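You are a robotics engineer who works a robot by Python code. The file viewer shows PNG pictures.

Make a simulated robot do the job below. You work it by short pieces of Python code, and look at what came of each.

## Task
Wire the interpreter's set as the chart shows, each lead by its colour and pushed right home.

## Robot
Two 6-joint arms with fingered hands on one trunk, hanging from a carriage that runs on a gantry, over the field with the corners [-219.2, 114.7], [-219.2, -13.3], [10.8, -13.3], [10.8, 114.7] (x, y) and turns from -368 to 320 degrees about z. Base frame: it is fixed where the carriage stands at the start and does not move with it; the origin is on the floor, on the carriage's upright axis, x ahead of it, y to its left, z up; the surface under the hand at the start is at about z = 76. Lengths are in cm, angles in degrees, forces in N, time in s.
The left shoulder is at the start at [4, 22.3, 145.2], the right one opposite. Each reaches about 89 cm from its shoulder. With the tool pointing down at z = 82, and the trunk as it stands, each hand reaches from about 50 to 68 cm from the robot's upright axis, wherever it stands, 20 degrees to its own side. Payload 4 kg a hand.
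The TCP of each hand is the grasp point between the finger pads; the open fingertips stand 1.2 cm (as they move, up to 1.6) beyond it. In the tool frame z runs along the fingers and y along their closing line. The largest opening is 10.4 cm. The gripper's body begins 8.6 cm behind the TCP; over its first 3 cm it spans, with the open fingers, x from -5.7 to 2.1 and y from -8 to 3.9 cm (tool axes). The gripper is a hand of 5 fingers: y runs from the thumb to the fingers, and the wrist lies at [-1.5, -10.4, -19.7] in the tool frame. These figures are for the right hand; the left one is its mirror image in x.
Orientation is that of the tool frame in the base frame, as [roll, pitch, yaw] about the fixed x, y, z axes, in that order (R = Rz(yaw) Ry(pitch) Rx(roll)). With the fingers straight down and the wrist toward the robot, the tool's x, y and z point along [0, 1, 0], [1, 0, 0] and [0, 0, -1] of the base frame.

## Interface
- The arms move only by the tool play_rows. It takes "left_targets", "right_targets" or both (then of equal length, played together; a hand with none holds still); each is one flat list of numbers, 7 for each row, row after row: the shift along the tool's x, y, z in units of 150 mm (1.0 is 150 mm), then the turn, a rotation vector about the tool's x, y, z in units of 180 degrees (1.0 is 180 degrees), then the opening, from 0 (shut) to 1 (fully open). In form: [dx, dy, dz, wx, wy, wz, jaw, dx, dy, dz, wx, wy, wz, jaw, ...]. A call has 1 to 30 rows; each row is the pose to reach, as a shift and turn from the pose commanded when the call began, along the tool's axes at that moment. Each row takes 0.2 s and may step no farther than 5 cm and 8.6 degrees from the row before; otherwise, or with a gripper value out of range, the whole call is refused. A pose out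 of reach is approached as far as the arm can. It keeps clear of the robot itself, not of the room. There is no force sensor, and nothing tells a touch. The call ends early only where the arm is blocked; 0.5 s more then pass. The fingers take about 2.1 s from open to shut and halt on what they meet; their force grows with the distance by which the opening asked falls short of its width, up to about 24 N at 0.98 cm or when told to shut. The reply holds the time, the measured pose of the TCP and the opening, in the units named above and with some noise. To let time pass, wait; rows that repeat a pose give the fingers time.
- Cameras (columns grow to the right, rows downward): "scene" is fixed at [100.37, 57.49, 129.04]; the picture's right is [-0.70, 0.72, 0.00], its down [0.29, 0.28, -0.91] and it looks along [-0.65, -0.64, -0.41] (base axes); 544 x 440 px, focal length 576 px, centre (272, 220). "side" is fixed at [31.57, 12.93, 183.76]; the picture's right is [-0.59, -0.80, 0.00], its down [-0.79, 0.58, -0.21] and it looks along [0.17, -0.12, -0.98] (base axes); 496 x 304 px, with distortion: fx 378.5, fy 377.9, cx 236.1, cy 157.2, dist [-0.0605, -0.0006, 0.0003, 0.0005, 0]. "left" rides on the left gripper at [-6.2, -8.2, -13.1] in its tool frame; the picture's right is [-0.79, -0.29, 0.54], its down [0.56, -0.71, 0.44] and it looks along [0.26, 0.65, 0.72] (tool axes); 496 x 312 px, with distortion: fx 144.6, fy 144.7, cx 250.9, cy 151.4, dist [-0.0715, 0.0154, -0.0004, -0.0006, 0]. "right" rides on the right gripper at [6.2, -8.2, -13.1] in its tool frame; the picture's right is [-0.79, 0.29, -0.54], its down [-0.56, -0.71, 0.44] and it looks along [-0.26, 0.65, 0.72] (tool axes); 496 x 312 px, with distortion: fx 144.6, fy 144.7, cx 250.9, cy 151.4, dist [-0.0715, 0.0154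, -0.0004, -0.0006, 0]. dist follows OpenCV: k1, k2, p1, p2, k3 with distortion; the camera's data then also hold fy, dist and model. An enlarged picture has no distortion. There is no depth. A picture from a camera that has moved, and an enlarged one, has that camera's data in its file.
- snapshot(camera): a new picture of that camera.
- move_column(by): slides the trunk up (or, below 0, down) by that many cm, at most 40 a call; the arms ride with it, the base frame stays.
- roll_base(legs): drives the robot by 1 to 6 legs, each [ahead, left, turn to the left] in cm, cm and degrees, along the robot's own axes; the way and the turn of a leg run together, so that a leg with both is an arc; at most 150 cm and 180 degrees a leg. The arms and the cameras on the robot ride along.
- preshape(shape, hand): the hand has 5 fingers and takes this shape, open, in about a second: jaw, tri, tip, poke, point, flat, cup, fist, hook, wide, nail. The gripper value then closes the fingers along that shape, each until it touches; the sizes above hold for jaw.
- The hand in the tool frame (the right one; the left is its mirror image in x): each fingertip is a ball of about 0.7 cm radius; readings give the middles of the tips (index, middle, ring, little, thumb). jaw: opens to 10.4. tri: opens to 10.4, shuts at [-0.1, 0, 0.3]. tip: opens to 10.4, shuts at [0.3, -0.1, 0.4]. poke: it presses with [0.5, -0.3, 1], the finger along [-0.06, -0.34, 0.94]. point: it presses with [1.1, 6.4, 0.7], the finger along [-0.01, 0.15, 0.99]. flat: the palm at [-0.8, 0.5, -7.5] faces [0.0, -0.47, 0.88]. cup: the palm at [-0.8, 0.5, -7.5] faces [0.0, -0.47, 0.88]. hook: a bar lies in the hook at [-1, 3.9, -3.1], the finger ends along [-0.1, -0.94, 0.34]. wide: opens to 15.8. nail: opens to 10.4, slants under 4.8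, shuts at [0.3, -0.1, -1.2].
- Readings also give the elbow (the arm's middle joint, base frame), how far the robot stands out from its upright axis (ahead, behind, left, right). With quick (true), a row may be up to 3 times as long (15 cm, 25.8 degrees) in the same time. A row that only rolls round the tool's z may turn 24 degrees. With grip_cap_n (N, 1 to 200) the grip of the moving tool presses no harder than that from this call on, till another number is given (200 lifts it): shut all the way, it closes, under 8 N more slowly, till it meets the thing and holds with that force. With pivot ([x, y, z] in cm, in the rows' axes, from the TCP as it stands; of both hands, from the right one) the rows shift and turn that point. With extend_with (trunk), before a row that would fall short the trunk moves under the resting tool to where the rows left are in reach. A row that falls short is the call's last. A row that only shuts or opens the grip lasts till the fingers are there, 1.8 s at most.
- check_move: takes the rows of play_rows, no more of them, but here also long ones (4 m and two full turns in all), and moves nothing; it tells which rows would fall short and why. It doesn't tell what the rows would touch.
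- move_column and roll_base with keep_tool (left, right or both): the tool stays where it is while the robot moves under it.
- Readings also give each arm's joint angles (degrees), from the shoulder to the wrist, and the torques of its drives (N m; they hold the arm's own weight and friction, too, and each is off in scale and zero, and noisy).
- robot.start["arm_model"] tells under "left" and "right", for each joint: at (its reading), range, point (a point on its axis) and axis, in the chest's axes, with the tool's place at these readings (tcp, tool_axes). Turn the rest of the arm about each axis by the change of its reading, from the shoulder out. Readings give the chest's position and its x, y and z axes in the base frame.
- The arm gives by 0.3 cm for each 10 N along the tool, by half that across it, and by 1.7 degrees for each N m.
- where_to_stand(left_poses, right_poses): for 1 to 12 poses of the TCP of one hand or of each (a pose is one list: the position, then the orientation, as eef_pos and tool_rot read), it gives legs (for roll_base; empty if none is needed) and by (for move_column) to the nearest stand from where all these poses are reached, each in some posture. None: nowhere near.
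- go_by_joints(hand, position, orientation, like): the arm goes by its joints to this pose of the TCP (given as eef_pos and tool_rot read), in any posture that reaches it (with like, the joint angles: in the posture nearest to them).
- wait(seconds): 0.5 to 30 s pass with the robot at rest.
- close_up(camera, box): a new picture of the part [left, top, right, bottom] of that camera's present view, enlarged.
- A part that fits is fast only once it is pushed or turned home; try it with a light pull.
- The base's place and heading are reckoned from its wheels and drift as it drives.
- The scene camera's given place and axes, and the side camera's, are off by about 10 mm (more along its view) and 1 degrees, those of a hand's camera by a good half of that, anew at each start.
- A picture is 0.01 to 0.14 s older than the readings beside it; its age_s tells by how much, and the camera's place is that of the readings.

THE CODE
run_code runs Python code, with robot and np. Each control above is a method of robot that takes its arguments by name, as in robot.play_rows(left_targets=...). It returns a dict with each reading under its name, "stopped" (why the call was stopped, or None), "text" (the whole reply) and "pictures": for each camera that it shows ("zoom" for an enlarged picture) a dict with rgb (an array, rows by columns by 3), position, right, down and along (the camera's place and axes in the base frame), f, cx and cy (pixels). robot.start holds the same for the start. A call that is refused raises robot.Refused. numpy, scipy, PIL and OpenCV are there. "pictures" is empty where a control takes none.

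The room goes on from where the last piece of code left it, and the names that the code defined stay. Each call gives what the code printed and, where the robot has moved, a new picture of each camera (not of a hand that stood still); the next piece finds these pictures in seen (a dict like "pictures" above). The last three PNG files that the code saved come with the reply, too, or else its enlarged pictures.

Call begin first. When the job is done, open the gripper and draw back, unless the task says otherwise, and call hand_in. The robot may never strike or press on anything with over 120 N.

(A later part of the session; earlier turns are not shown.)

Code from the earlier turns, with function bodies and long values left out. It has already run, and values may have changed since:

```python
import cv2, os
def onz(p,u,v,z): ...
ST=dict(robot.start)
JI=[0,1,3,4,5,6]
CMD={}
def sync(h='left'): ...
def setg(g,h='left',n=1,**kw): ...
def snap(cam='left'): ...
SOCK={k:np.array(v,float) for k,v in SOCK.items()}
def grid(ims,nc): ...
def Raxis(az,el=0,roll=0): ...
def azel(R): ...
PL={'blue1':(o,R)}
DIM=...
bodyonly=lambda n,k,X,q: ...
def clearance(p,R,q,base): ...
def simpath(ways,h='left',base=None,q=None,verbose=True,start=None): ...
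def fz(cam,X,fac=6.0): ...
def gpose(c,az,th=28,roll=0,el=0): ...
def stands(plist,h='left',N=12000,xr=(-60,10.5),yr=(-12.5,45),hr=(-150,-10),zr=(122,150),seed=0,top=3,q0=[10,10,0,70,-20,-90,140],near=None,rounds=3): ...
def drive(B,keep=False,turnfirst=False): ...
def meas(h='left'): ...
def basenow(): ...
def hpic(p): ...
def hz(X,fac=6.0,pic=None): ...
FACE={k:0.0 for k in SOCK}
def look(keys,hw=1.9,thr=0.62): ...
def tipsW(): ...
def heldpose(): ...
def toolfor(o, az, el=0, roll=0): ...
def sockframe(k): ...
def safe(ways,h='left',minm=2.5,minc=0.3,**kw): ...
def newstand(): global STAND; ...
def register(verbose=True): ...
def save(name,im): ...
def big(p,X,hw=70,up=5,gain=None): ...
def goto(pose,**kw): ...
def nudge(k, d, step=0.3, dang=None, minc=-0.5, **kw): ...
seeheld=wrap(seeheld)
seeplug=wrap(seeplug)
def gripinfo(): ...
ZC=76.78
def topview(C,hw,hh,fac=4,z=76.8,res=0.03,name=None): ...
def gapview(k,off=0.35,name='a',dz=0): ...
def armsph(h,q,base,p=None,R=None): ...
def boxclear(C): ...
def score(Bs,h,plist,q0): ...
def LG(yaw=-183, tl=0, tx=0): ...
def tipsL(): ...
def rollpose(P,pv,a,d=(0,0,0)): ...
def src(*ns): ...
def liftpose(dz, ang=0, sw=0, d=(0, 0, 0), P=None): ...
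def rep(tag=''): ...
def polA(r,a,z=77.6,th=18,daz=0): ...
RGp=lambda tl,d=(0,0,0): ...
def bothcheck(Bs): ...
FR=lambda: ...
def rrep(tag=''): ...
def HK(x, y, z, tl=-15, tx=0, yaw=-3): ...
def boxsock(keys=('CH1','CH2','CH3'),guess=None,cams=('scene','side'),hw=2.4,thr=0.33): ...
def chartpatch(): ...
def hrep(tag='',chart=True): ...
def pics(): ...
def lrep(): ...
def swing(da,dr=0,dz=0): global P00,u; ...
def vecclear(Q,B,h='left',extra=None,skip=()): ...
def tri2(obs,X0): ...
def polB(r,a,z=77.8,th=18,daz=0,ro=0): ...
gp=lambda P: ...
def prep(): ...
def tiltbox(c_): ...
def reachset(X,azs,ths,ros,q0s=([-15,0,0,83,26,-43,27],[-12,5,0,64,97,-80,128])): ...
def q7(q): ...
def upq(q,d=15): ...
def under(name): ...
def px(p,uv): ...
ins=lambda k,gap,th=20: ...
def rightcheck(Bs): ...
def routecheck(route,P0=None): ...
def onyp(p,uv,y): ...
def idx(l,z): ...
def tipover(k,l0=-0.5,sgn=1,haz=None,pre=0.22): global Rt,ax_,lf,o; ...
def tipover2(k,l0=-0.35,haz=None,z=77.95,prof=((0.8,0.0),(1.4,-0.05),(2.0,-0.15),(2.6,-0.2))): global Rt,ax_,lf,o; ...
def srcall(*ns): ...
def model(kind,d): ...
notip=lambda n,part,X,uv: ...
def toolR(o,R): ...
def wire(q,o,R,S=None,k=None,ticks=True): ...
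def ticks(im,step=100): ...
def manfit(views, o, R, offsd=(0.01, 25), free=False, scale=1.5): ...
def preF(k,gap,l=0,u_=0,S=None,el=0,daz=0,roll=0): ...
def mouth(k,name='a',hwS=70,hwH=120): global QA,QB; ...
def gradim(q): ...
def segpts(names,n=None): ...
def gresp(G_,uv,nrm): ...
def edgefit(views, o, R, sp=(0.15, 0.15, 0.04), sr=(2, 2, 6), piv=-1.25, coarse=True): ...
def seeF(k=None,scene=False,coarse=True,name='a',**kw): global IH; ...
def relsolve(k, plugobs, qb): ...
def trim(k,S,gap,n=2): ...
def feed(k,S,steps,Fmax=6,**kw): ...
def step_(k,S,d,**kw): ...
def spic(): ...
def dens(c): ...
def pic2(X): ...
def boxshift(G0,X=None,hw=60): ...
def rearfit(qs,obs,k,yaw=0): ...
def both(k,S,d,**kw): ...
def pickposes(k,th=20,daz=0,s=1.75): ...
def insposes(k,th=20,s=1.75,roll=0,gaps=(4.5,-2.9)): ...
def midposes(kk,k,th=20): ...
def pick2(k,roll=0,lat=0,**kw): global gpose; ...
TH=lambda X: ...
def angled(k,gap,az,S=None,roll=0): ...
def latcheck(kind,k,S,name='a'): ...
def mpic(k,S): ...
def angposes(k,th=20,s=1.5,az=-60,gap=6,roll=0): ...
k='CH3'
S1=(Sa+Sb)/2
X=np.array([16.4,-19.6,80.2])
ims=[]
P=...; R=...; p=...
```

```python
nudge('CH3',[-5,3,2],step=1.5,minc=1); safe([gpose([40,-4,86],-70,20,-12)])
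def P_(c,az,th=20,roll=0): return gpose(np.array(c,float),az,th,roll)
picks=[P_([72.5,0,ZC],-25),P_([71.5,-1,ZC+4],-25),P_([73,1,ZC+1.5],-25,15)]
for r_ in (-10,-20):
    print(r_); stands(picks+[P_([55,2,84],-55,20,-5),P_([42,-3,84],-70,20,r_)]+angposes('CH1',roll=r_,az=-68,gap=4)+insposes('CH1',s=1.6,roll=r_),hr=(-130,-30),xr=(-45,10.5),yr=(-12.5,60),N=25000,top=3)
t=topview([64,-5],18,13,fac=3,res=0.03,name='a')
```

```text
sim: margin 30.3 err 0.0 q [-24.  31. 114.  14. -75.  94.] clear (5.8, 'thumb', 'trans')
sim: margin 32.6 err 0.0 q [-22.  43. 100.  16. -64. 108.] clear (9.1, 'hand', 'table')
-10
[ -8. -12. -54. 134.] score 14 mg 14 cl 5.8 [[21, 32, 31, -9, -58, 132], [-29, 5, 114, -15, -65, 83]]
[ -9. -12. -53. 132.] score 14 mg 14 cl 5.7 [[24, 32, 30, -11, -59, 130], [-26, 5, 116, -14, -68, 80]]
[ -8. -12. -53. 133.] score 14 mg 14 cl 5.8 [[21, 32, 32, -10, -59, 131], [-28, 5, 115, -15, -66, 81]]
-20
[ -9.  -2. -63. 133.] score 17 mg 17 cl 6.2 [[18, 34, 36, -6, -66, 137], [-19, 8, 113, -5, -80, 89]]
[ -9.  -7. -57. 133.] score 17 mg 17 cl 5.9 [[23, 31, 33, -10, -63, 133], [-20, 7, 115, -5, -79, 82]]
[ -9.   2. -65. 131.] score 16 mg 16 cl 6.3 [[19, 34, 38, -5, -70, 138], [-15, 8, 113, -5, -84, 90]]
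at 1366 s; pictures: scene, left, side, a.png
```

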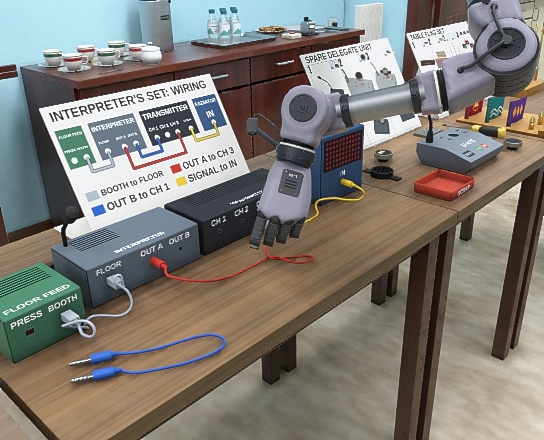

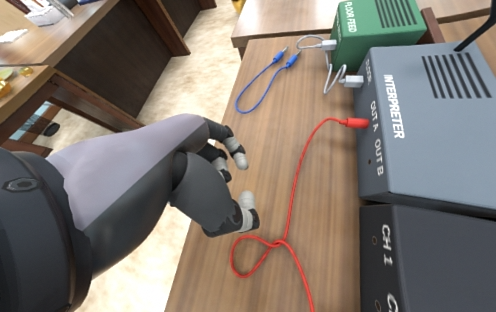

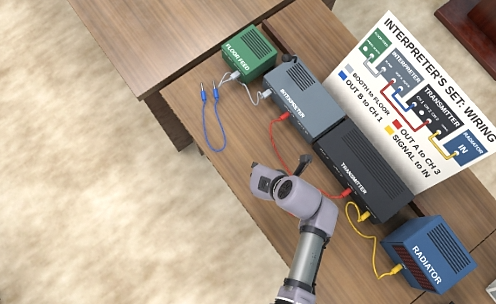

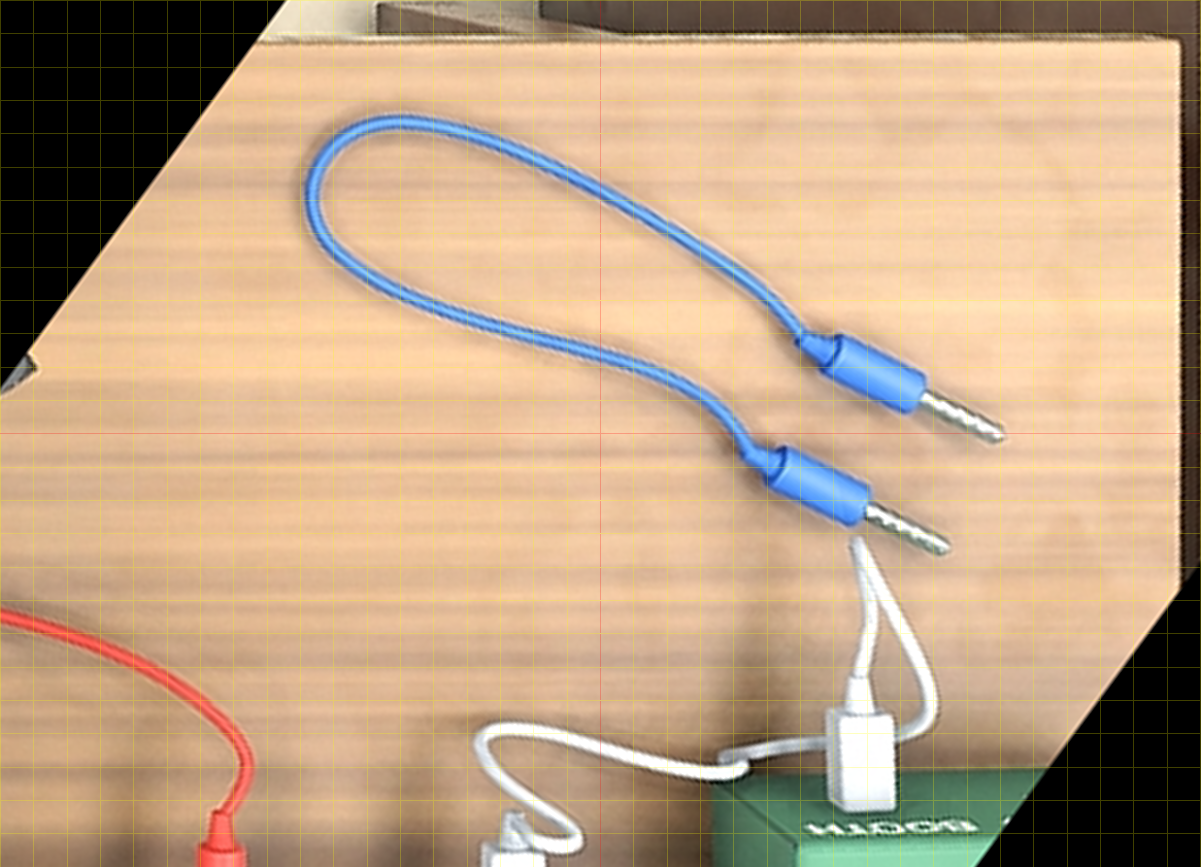

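```python
Bb=[-9,-4,-60.5,133]
safe([gpose([55,-2,86],-60,20,-8)]); b=basenow()
route=[[-17,-8,-50.1,136.8],[-17,-8,-55,136.8],[-9,-4,-55,136.8],[-9,-4,-60.5,136.8],Bb]; m,Q=routecheck(route); print(m,Q)
if m>8 and rightcheck(route)>5:
    for B in (route[1],Bb): drive(B,keep=True)
newstand(); DET=[]
for c,az,r_ in (([63,-1,86],-85,-8),([50,-4,85],-85,-10),([42,-5,85],-85,-15)):
    safe([gpose(c,az,20,r_)]); look(['PRESS','OUTB','CH1','CH2'])
register(); sync('left'); save('a',grid([cv2.resize(d,(200,200)) for d in DET],5))
```

```text
sim: margin 48.2 err 0.0 q [  7.  40.  64.  15. -59.  95.] clear (9.3, 'hand', 'table')
28.9 [[-5, 36, 85, 8, -69, 106], [-15, 44, 89, 14, -66, 116], [-19, 35, 102, 3, -75, 119], [-31, 45, 105, 8, -71, 133], [-37, 56, 112, 14, -73, 142]]
right (10.5, 'elbow', 'signs')
basecheck (9.4, 'hand', 'table') 46.4801113461054
base [-16.98  -7.99 -55.   136.78]
basecheck (9.3, 'hand', 'table') 28.898923312671187
basecheck (9.3, 'hand', 'table') 28.99522004144267
base [ -9.03  -3.99 -60.48 133.12]
sim: margin 21.2 err 0.02 q [-44.  71.  96.  24. -39. 126.] clear (9.3, 'hand', 'table')
PRESS 0.81 
sim: margin 16.2 err 0.02 q [-46.  58. 115.   9. -56. 129.] clear (8.3, 'hand', 'table')
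PRESS 0.53 OUTB 0.88 
sim: margin 19.0 err 0.0 q [-46.  45. 125.   7. -66. 121.] clear (8.2, 'hand', 'table')
PRESS 0.44 OUTB 0.9 CH1 0.93 CH2 0.93 
W [-0.03  0.04  0.07 -0.04] rms px 2.0441610679475515 n 5
at 1380 s; pictures: scene, right, left, side, a.png
```

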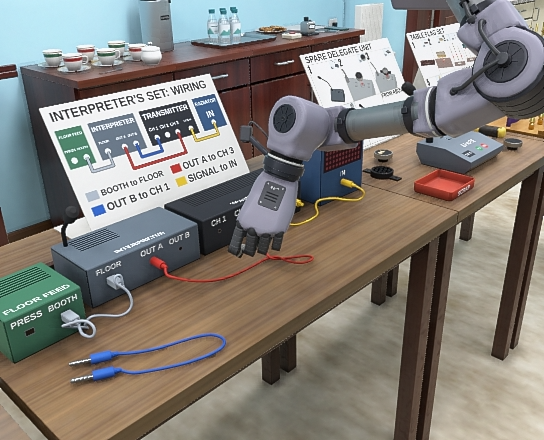

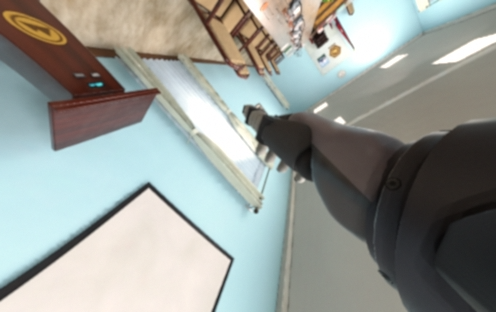

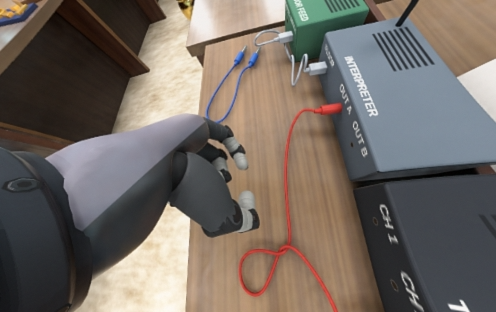

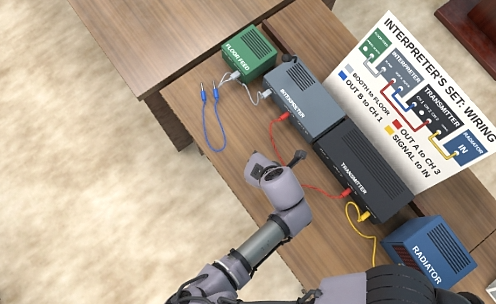

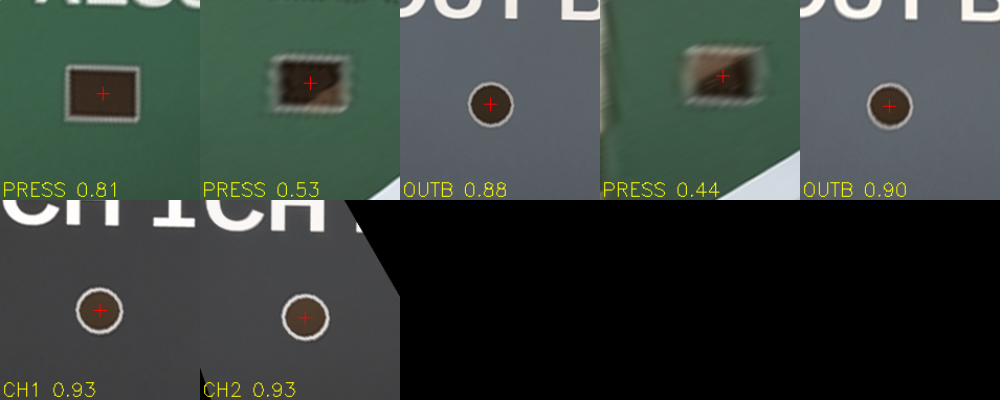

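```python
safe([gpose([55,0,87],-60,20,-5),gpose([69,1,86],-28,18,0)])
ims=seeplug('blue2',['scene'],keep=bodyonly,offs=3.,sp=(.5,.5,.1),sr=(1,1,8))
setg(0.8,n=2,grip_cap_n=200); snap()
tt=np.array(ST['left_fingertips'][4]); Rb=gpose([0,0,0],-25,15,roll=2)[1]; TH=lambda X:(np.array(X,float)-Rb@tt,Rb)
o,R=PL['blue2']; L=Raxis(azel(R)[0])[:,1]; X0=o-1.5*R[:,0]-1.9*L; print(X0)
goto(TH([X0[0],X0[1],80.0])); print(tipsW()); save('a',grid(ims+[fz('scene',[71,-5,79],6)['rgb']],2))
```

```text
sim: margin 17.0 err 0.01 q [  0.  43.  74.   8. -88. 136.] clear (8.7, 'hand', 'table')
fit score 87 [59, 44] | blue2 [73.17 -3.77 76.85] (-26.5, 0.0) moved [-0.17 -0.05 -0.14]
[70.98 -4.8  76.85]
sim: margin 30.6 err 0.01 q [ 18.  35.  46.  -5. -78. 130.] clear (5.7, 'hand', 'table')
sim: margin 36.8 err 0.0 q [ 18.  35.  45.  -5. -78. 130.] clear (5.7, 'hand', 'table')
[[73.93  4.52 80.04]
 [71.02 -4.83 79.99]]
at 1385 s; pictures: scene, left, side, a.png
```

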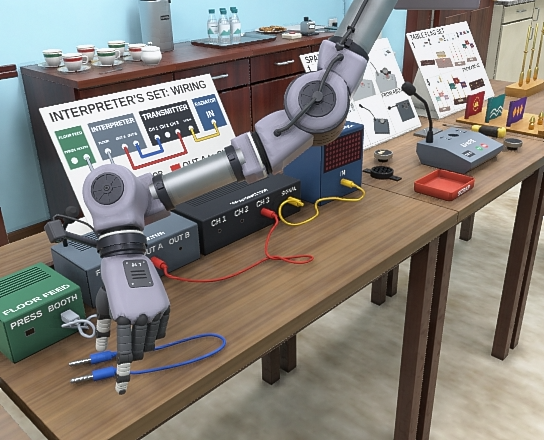

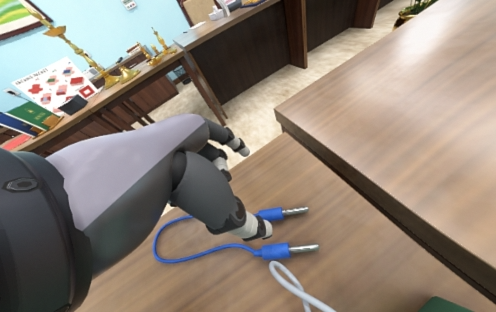

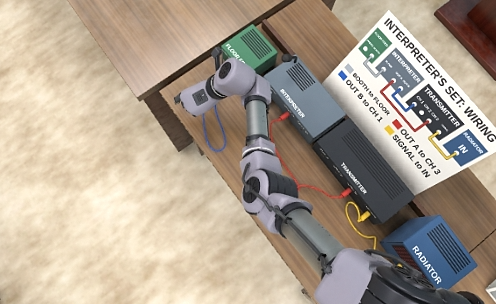

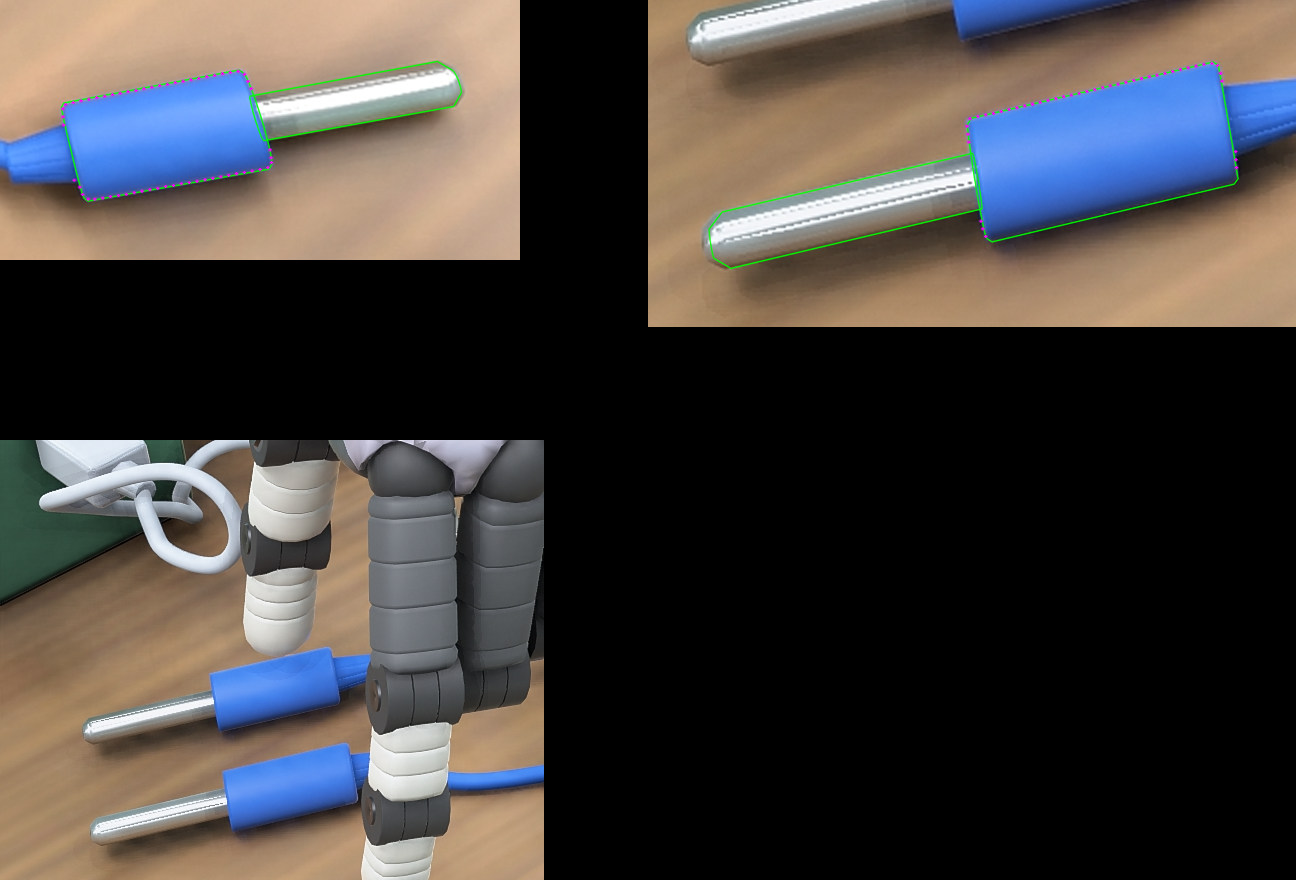

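```python
Xs=lambda d,z:TH([X0[0]+L[0]*d,X0[1]+L[1]*d,z])
safe([Xs(0,77.15)],step=0.6,minc=-1); snap(); print(tipsW(),meas()[0]-CMD['left'][0]); i1=hz(X0,3)['rgb']
safe([Xs(2.0,77.12)],step=0.4,minc=-1); snap(); i2=hz(X0+L*2,3)['rgb']
safe([Xs(3.6,77.12)],step=0.4,minc=-1); snap(); i3=hz(X0+L*2,3)['rgb']
safe([Xs(3.2,77.3),Xs(3.0,82)],step=1,minc=-1); snap(); i4=fz('scene',X0+L*2,5)['rgb']
save('a',grid([i1,i2,i3,i4],2))
```

```text
sim: margin 31.7 err 0.0 q [ 23.  33.  34.  -9. -71. 131.] clear (2.9, 'hand', 'table')
[[73.82  4.5  77.23]
 [70.91 -4.85 77.17]] [-0.05 -0.06  0.03]
sim: margin 28.3 err 0.01 q [ 24.  34.  30.  -8. -68. 130.] clear (2.8, 'hand', 'table')
sim: margin 24.6 err 0.01 q [ 25.  35.  27.  -8. -65. 129.] clear (2.9, 'hand', 'table')
sim: margin 26.7 err 0.0 q [ 16.  39.  49.  -0. -79. 128.] clear (3.0, 'hand', 'table')
at 1391 s; pictures: scene, left, side, a.png
```

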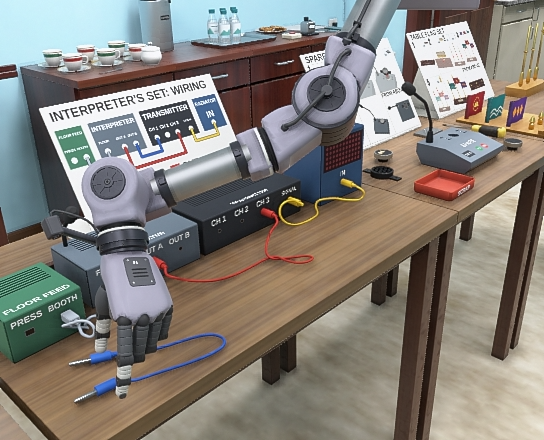

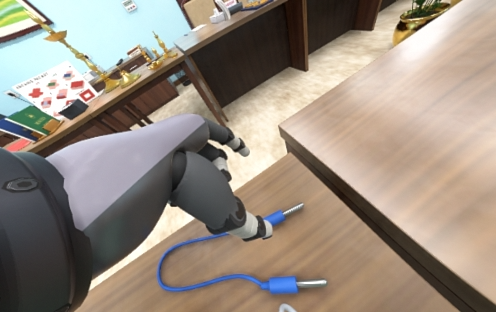

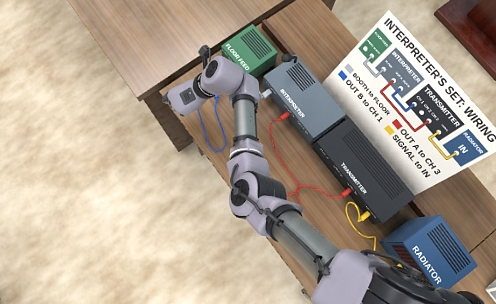

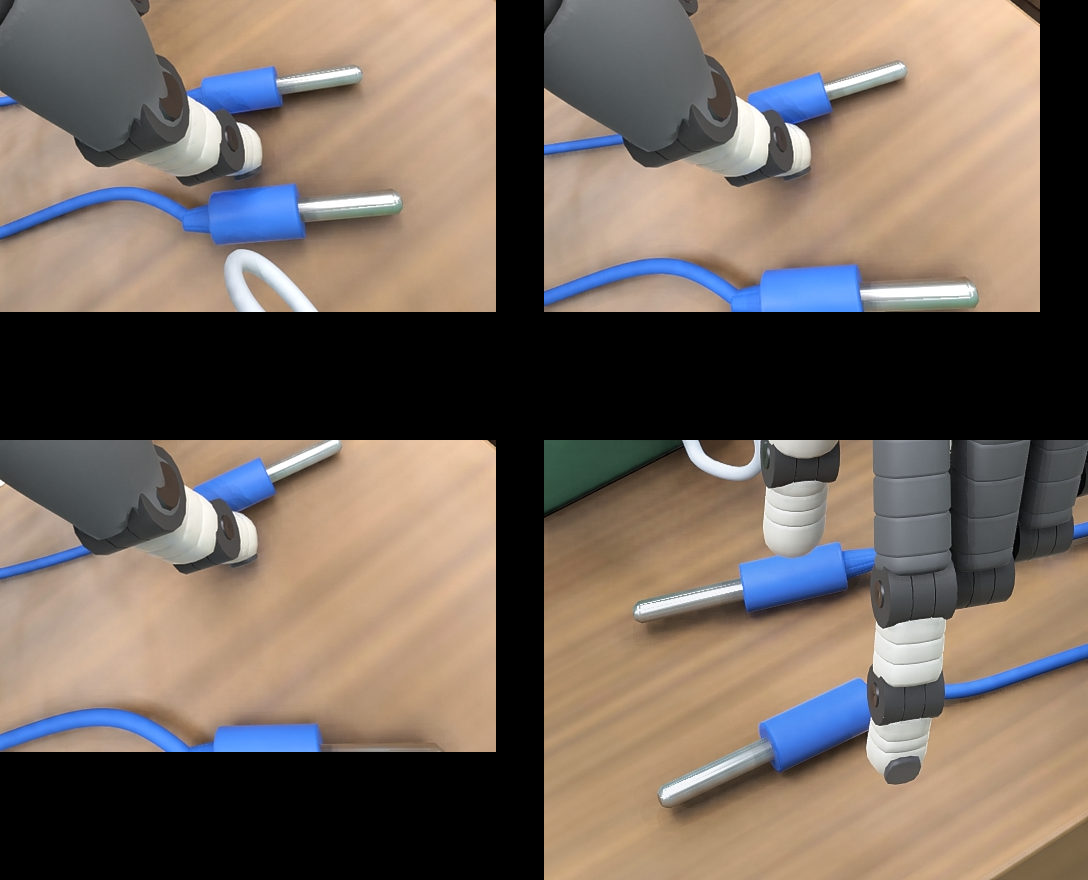

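```python
kk='blue2'; s=fz('scene',X0+L*2,5); a=onz(s,224,306,76.85); b_=onz(s,120,358,76.85); az=np.degrees(np.arctan2(*(b_-a)[1::-1])); print(a,b_,az)
PL[kk]=(a,Raxis(az)); setg(0.25,n=2,grip_cap_n=200)
b=np.array(basenow()); Bs=np.array([[b[0],b[1],b[2],z] for z in (129,131,133)])
sc,Qs=score(Bs,'left',pickposes(kk),ST['left_joint angles']); print(sc,np.round(Qs[-1][:,JI]))
o,R=PL[kk]; c=o-1.75*R[:,0]; goto(gpose(c+[0,0,3]-1.0*R[:,0],az,20),minc=-0.5)
ims0=seeplug(kk,['scene'],keep=bodyonly,offs=3.,sp=(.5,.5,.1),sr=(1,1,8)); save('b',grid(ims0,2))
```

```text
[74.55 -0.93 76.85] [77.41 -1.21 76.85] -5.540131639889522
[ 0.   -1.86 -2.97] [[ 42.  32.   8. -14. -68. 147.]
 [ 44.  31.   2. -15. -63. 147.]
 [ 28.  31.  29.  -6. -74. 146.]]
sim: margin 14.8 err 0.01 q [ 36.  32.  17. -11. -71. 147.] clear (3.5, 'hand', 'table')
sim: margin 14.4 err 0.01 q [ 36.  32.  16. -11. -71. 147.] clear (3.5, 'hand', 'table')
fit score 92 [63, 50] | blue2 [74.67 -0.86 76.73] (-8.6, -0.7) moved [ 0.11  0.08 -0.12]
at 1395 s; pictures: scene, left, side, b.png
```

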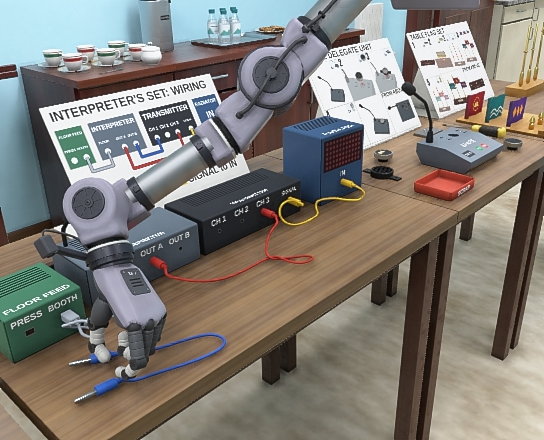

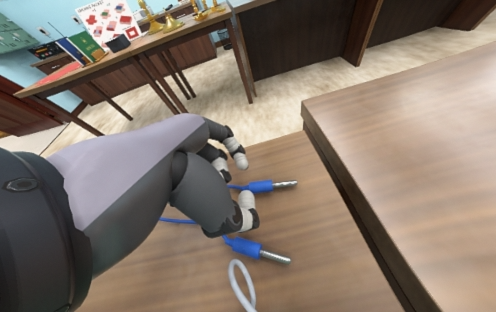

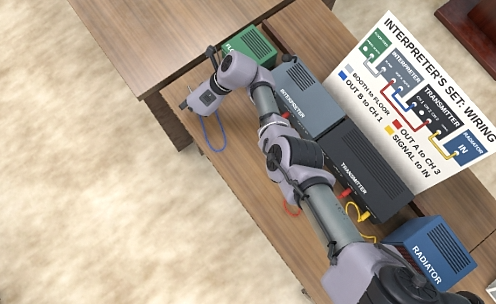

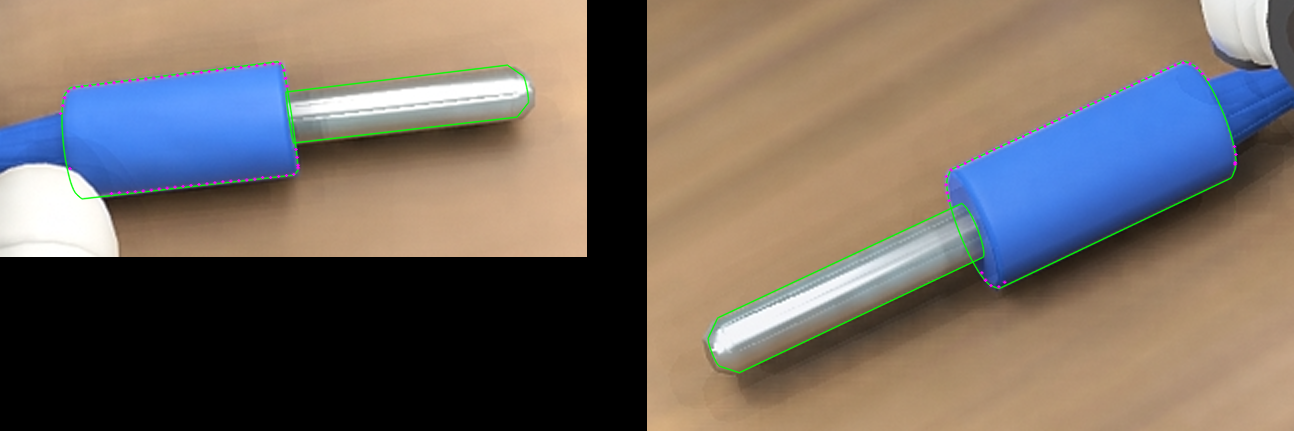

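```python
safe([gpose([66,0,84],-30,20)])
stands(pickposes(kk)[::-1]+[P_([55,2,84],-50,20,-5),P_([42,-3,84],-70,20,-20)]+angposes('CH1',roll=-20,az=-72,gap=4)+insposes('CH1',s=1.6,roll=-20),hr=(-90,-30),xr=(-20,10.5),yr=(-12.5,25),N=15000,top=3)
stands(pickposes(kk)[::-1],hr=(-90,-30),xr=(-20,10.5),yr=(-12.5,25),N=8000,top=3,near=basenow())
```

```text
sim: margin 27.6 err 0.02 q [ -5.  40.  80.   4. -87. 139.] clear (4.3, 'hand', 'table')
[ -7.  -5. -61. 132.] score 14 mg 14 cl 3.8 [[27, 31, 28, -8, -74, 147], [-21, 5, 117, -7, -81, 85]]
[ -6.  -6. -59. 132.] score 14 mg 14 cl 3.8 [[27, 30, 28, -9, -73, 146], [-22, 4, 117, -8, -80, 83]]
[ -6.  -4. -62. 133.] score 14 mg 14 cl 3.9 [[25, 32, 28, -6, -73, 148], [-23, 5, 116, -8, -78, 87]]
[ -1.  -3. -64. 137.] score 18 mg 18 cl 4.4 [[16, 29, 38, -5, -76, 154], [9, 32, 54, 0, -87, 154]]
[ -2.  -1. -65. 135.] score 17 mg 18 cl 4.4 [[14, 30, 45, -3, -82, 154], [9, 33, 59, 1, -91, 154]]
[ -0.  -3. -63. 133.] score 17 mg 18 cl 4.4 [[9, 30, 56, -2, -88, 154], [5, 34, 67, 2, -95, 154]]
at 1397 s; pictures: scene, left, side
```

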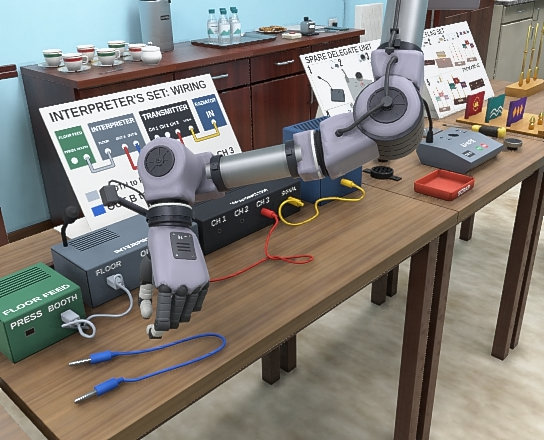

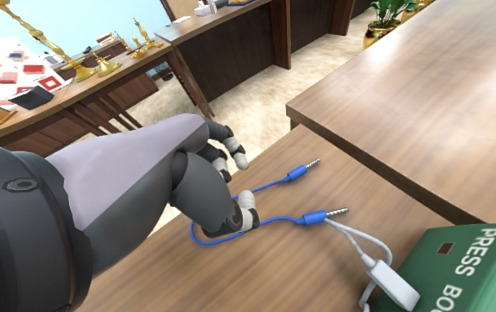

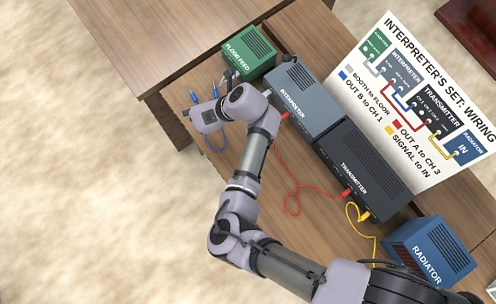

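```python
B=[-5.5,-4.2,-60.5,132]
if rightcheck([B])>5: drive(B,keep=True)
o,R=PL[kk]; c=o-1.75*R[:,0]; az=azel(R)[0]
safe([gpose(c+[-1,0,5],az,20)]); goto(gpose(c+[0,0,2.6]-1.0*R[:,0],az,20),minc=-0.5)
ims0=seeplug(kk,['scene'],keep=bodyonly,offs=3.,sp=(.5,.5,.1),sr=(1,1,8)); save('b',grid(ims0,2))
ims=pick2(kk,roll=1,lat=0,th=20,s=1.85,press=0.12,hover=False); 
s=fz('scene',PL[kk][0],6); save('a',grid(ims+[s['rgb']],2))
```

```text
right (10.5, 'elbow', 'signs')
basecheck (7.6, 'hand', 'table') 23.65672200738244
basecheck (7.6, 'hand', 'table') 23.453553444037468
base [ -5.64  -4.21 -60.2  131.95]
sim: margin 21.7 err 0.01 q [ 14.  34.  57.  -1. -91. 147.] clear (5.4, 'hand', 'table')
sim: margin 24.2 err 0.0 q [ 17.  33.  50.  -3. -86. 148.] clear (3.0, 'hand', 'table')
sim: margin 24.2 err 0.0 q [ 16.  33.  50.  -3. -86. 148.] clear (3.0, 'hand', 'table')
fit score 91 [61, 49] | blue2 [74.64 -0.75 76.77] (-8.5, -0.7) moved [-0.03  0.1   0.04]
sim: margin 24.3 err 0.01 q [ 23.  31.  36.  -8. -79. 148.] clear (0.9, 'hand', 'table')
sim: margin 24.2 err 0.0 q [ 24.  31.  35.  -8. -78. 148.] clear (0.7, 'hand', 'table')
0.25 lag 0.2 tips z [77.25 77.18] [11.33, 15.2, -0.64, 4.59, -1.87, -0.21, -0.15]
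sim: margin 24.1 err 0.0 q [ 24.  30.  34.  -8. -78. 148.] clear (0.5, 'hand', 'table')
0.1 lag 0.01 tips z [76.9  76.84] [12.05, 14.94, -0.3, 3.78, -1.89, -0.21, -0.13]
sim: margin 24.0 err 0.0 q [ 24.  30.  33.  -8. -77. 148.] clear (0.4, 'hand', 'table')
-0.05 lag 0.14 tips z [76.88 76.82] [11.38, 15.05, -0.01, 3.61, -1.56, -0.3, -0.14]
sim: margin 23.9 err 0.0 q [ 25.  30.  32.  -9. -77. 148.] clear (0.2, 'hand', 'table')
-0.2 lag 0.29 tips z [76.89 77.01] [10.56, 13.57, -0.45, 3.51, -1.14, 0.03, -0.16]
sim: margin 23.8 err 0.0 q [ 25.  30.  32.  -9. -76. 148.] clear (0.1, 'hand', 'table')
-0.35 lag 0.43 tips z [76.88 77.01] [9.24, 13.04, -0.32, 3.02, -0.64, 0.17, -0.14]
1.06 [[-0.72, 0.94, -1.23], [0.97, -0.47, -4.74], [2.66, -0.72, -5.56], [4.22, -0.88, -6.23], [-0.01, -1.66, -1.36]] [76.79 76.78]
sim: margin 24.2 err 0.0 q [ 22.  31.  38.  -7. -80. 148.] clear (1.1, 'hand', 'table')
fit score 84 [96] | held [74.41 -0.75 77.46] (-10.9, -2.0) change [-0.01  0.06 -0.13] in tool [-1.8  -0.68 -0.61] [-0.89 -0.27  0.37] sd [0.01 0.02 0.04 0.   1.84 0.94] offs []
gap 0.88 tip dist 2.63 s -1.62 -1.49 radial 1.24 1.39 tips above axis 0.09 lean 21.8
at 1408 s; pictures: scene, right, left, side, b.png, a.png
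```

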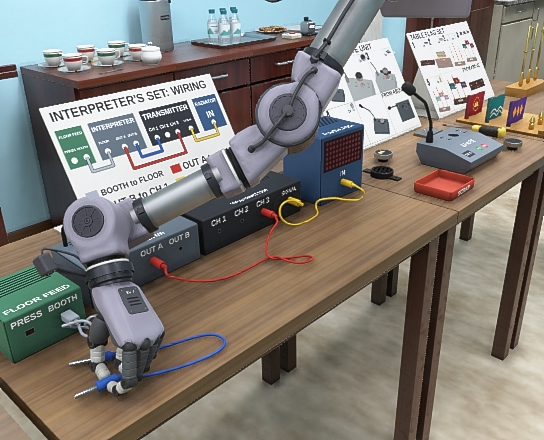

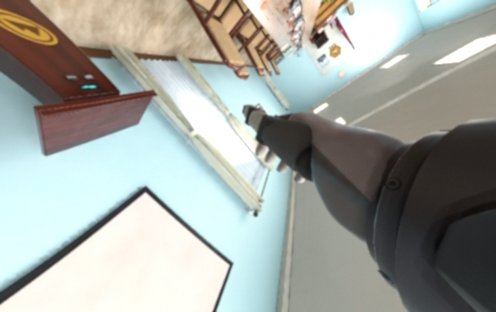

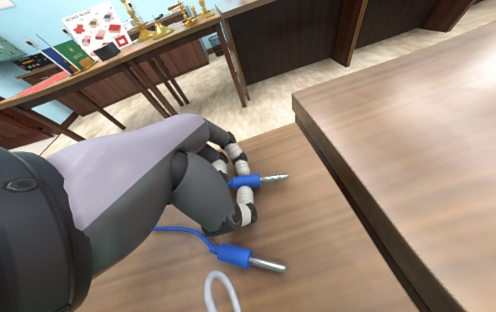

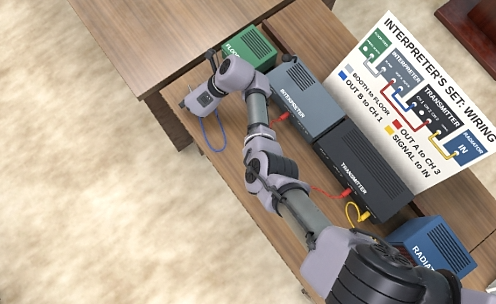

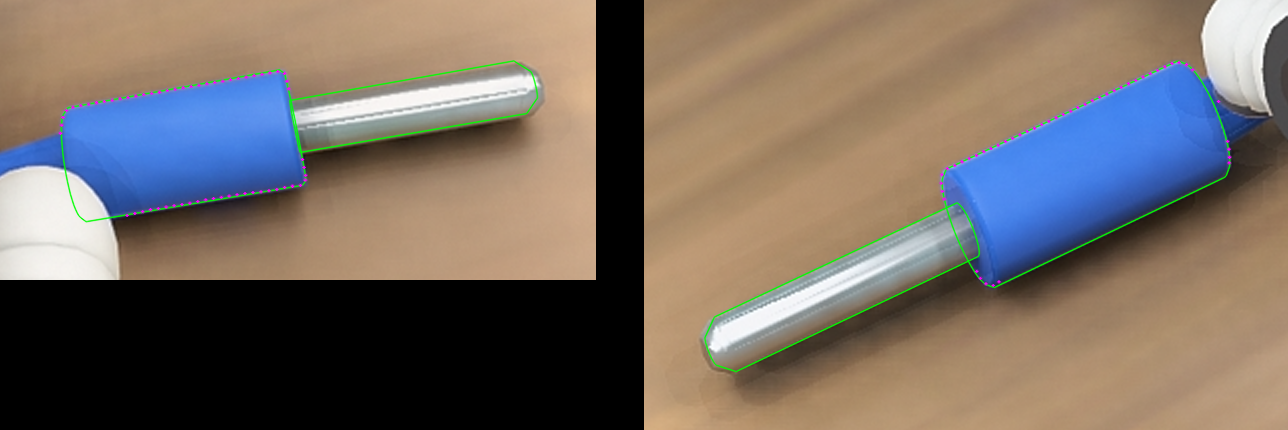

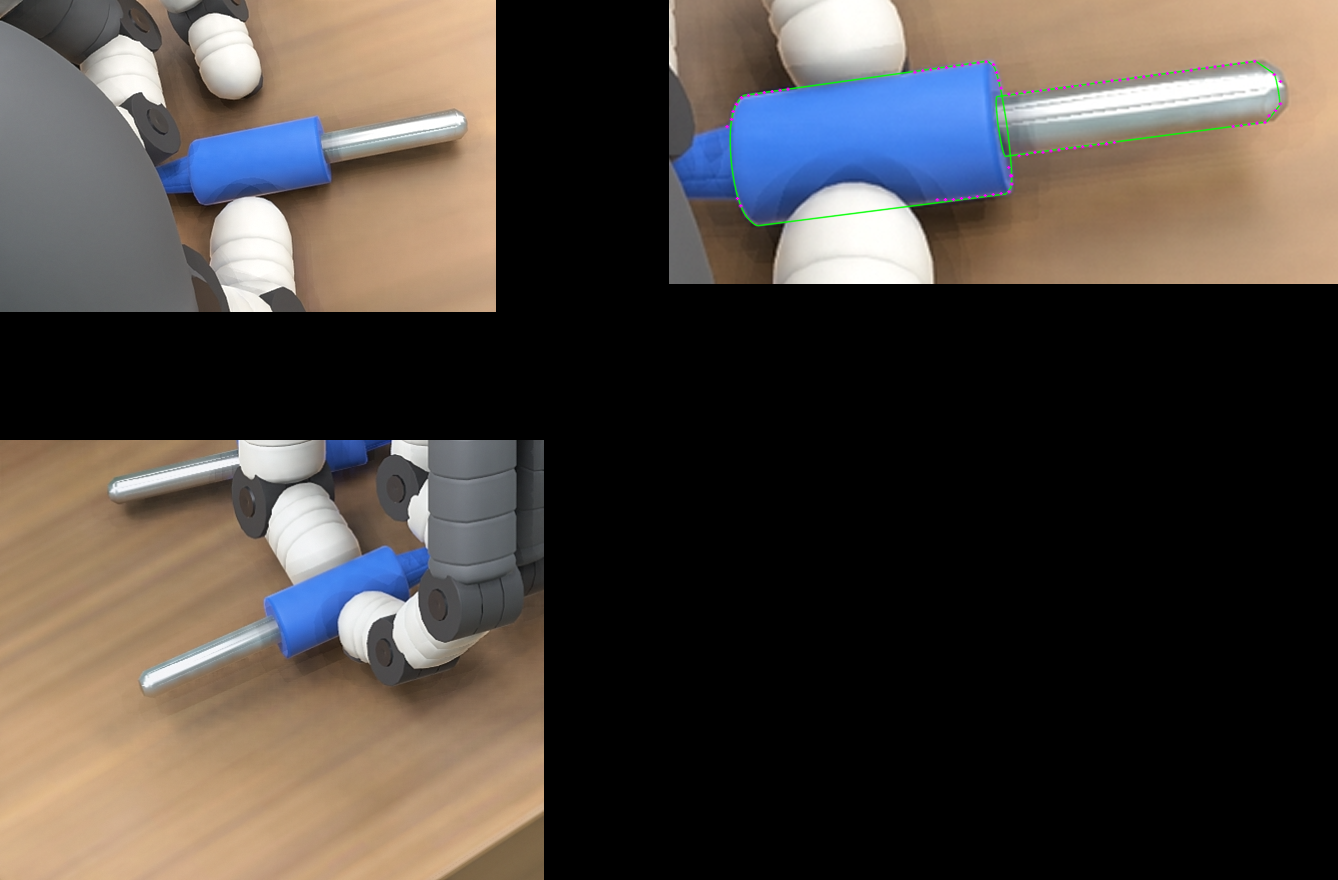

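```python
setg(0,n=3,grip_cap_n=12); o,Rp=heldpose()
safe([toolfor(o+[0,0,3],-12),toolfor([69,0,83],-22,0,-2)],step=1.2,astep=5,minc=-1); ims=seeheld('blue',['scene']); gripinfo(); i1=fz('scene',[60,-3,78],2.2)['rgb']
safe([toolfor([58,-1,85],-40,0,-6)],step=1.2,astep=5); i2=fz('scene',[55,-3,78],2.2)['rgb']
save('a',grid(ims+[i1,i2],2))
```

```text
sim: margin 21.6 err 0.01 q [ -7.  40.  84.   7. -93. 150.] clear (2.5, 'hand', 'table')
fit score 152 [110, 95] | held [68.87  0.27 83.03] (-23.8, 1.6) change [-0.03  0.03 -0.07] in tool [-1.75 -0.64 -0.55] [-0.89 -0.3   0.34] sd [0.01 0.02 0.03 0.   0.13 0.09] offs [ -4.02 -11.22]
gap 0.78 tip dist 2.47 s -1.61 -1.58 radial 1.14 1.37 tips above axis 0.22 lean 20.0
sim: margin 16.7 err 0.0 q [-30.  47. 113.  12. -92. 155.] clear (7.0, 'hand', 'table')
at 1414 s; pictures: scene, left, side, a.png
```

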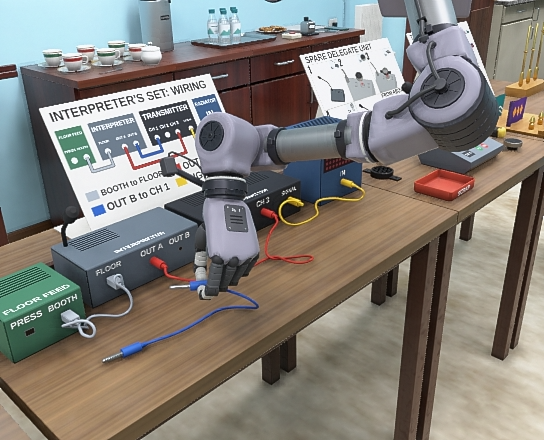

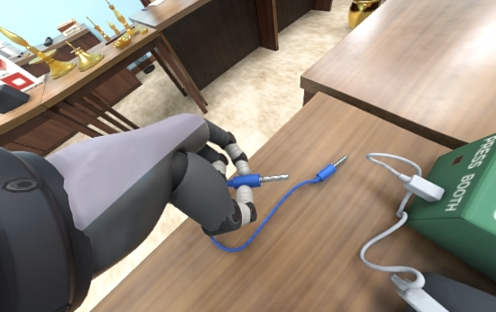

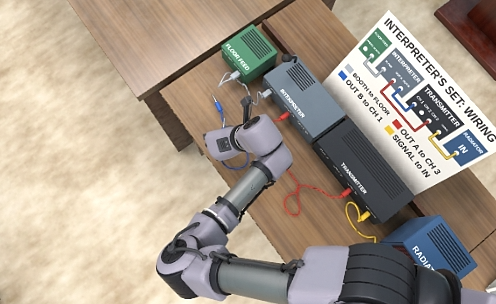

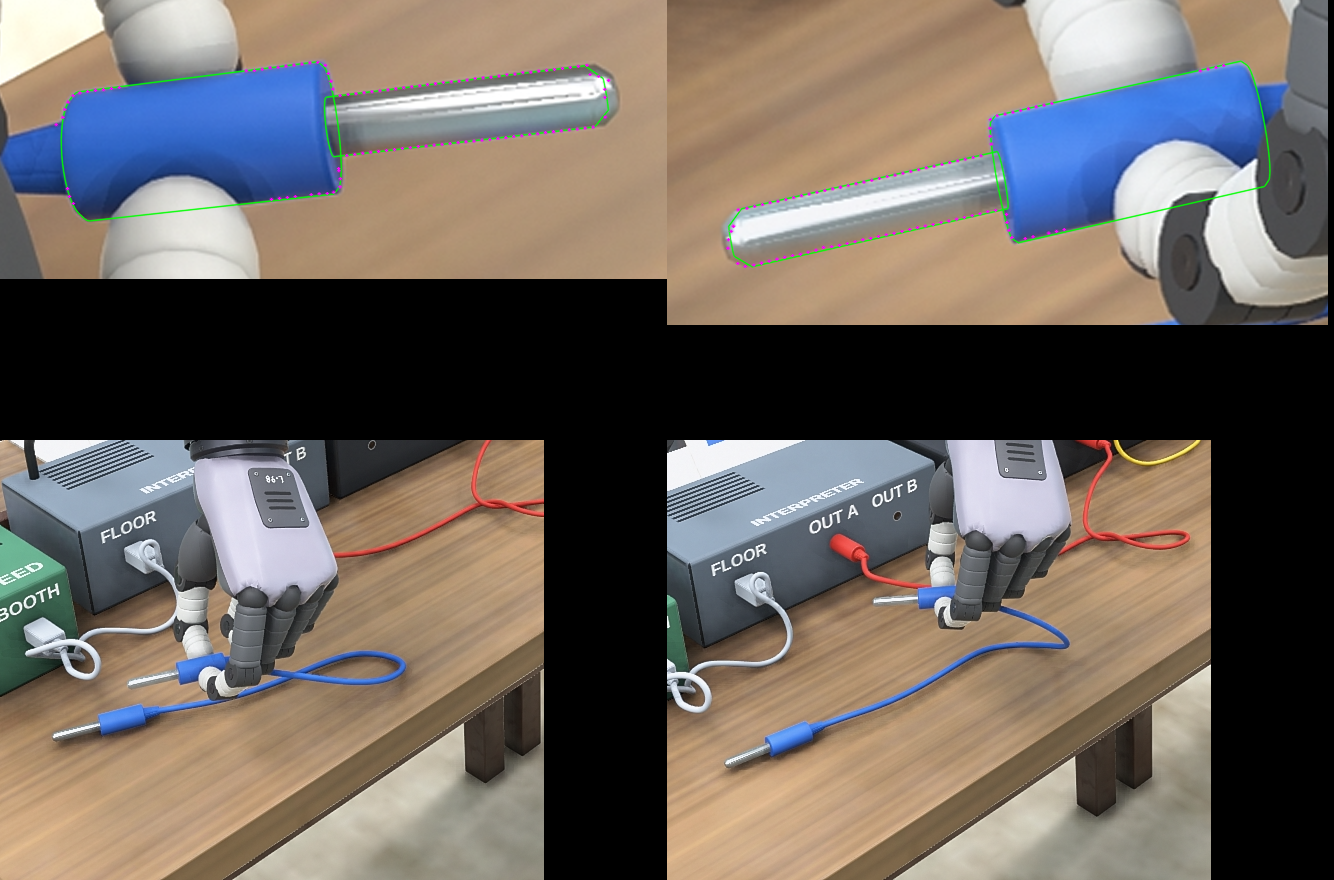

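```python
PL['blue1']=(np.array([60,-5,76.8]),Raxis(5))
pl=[P_([56,-1,85],-45,20,-6)]+angposes('OUTB',roll=-6,az=-65,gap=5)+insposes('OUTB',s=1.6,roll=-6)+[P_([55,-4,85],-40)]+pickposes('blue1')+[P_([50,-4,85],-45,20,-10)]+angposes('CH1',roll=-20,az=-72,gap=4)+insposes('CH1',s=1.6,roll=-20)
Bn=stands(pl,hr=(-70,-20),xr=(-35,5),yr=(-12,5),N=12000,top=3)
b=basenow(); route=[[b[0],b[1],-52,b[3]],[-13,-8,-52,b[3]],[-13,-8,-45,b[3]],[Bn[0],Bn[1],-45,b[3]],Bn]; print(routecheck(route)); rightcheck(route)
```

```text
[ -9. -12. -51. 138.] score 10 mg 10 cl 2.5 [[-19, 35, 94, 1, -74, 129], [-20, 7, 105, -3, -68, 77]]
[-13.  -4. -57. 133.] score 10 mg 10 cl 2.5 [[-14, 41, 96, 8, -83, 132], [-12, 11, 106, 0, -79, 83]]
[-13. -12. -58. 137.] score 10 mg 10 cl 2.5 [[-32, 51, 95, 14, -68, 144], [-26, 21, 108, 6, -67, 90]]
(np.float64(17.9), [[-13, 29, 107, -3, -97, 132], [-10, 41, 96, 8, -89, 133], [3, 28, 89, -4, -89, 119], [-9, 34, 100, 1, -90, 126], [-17, 36, 93, 2, -79, 134]])
right (10.9, 'elbow', 'signs')
at 1414 s; pictures: none, as the robot has not moved
```

```python
Bn=[-13,-5,-55.5,133]; sc,Qs=score(np.array([Bn],float),'left',pl,ST['left_joint angles']); print(sc,[np.round(q[0][JI]).astype(int).tolist() for q in Qs])
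route=[[b[0],b[1],-55.5,133],Bn]; m,Q=routecheck(route); print(m,Q)
if m>8 and rightcheck(route)>5: drive(Bn,keep=True,turnfirst=True)
k='OUTB'; F=sockframe(k)
safe([toolfor([52,-4,85],-52,0,-6),toolfor([46,-8,83.5],-60,0,-6)],step=1.2,astep=5); i1=fz('scene',[52,-6,78],2.5)['rgb']; save('b',i1)
ims=seeheld('blue',['scene']); gripinfo(); save('a',grid(ims,2))
```

```text
[10.02] [[-14, 40, 97, 7, -84, 131], [-15, 16, 102, -15, -76, 110], [-19, 26, 102, -1, -61, 91], [-7, 16, 96, -8, -66, 84], [-5, 29, 93, -9, -90, 128], [23, 22, 51, -11, -99, 159], [28, 20, 37, -13, -89, 161], [-16, 34, 106, 5, -90, 132], [-22, 13, 114, -4, -81, 102], [-24, 22, 114, 7, -74, 88], [-12, 10, 107, -1, -80, 81]]
19.4 [[-19, 35, 108, 2, -95, 140], [-11, 40, 95, 8, -89, 136]]
right (10.4, 'elbow', 'signs')
basecheck (8.8, 'hand', 'table') 16.306735998480008
base [-12.98  -5.05 -55.52 133.16]
sim: margin 27.2 err 0.0 q [-18.  23. 108. -10. -85. 119.] clear (7.1, 'hand', 'table')
fit score 141 [106, 65] | held [46.07 -8.05 83.49] (-58.6, -1.3) change [ 0.01  0.06 -0.04] in tool [-1.77 -0.58 -0.5 ] [-0.89 -0.27  0.36] sd [0.01 0.02 0.04 0.   0.21 0.13] offs [-4.43 -4.91]
gap 0.78 tip dist 2.39 s -1.48 -1.53 radial 1.0 1.4 tips above axis 0.08 lean 21.2
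at 1421 s; pictures: scene, right, left, side, b.png, a.png
```

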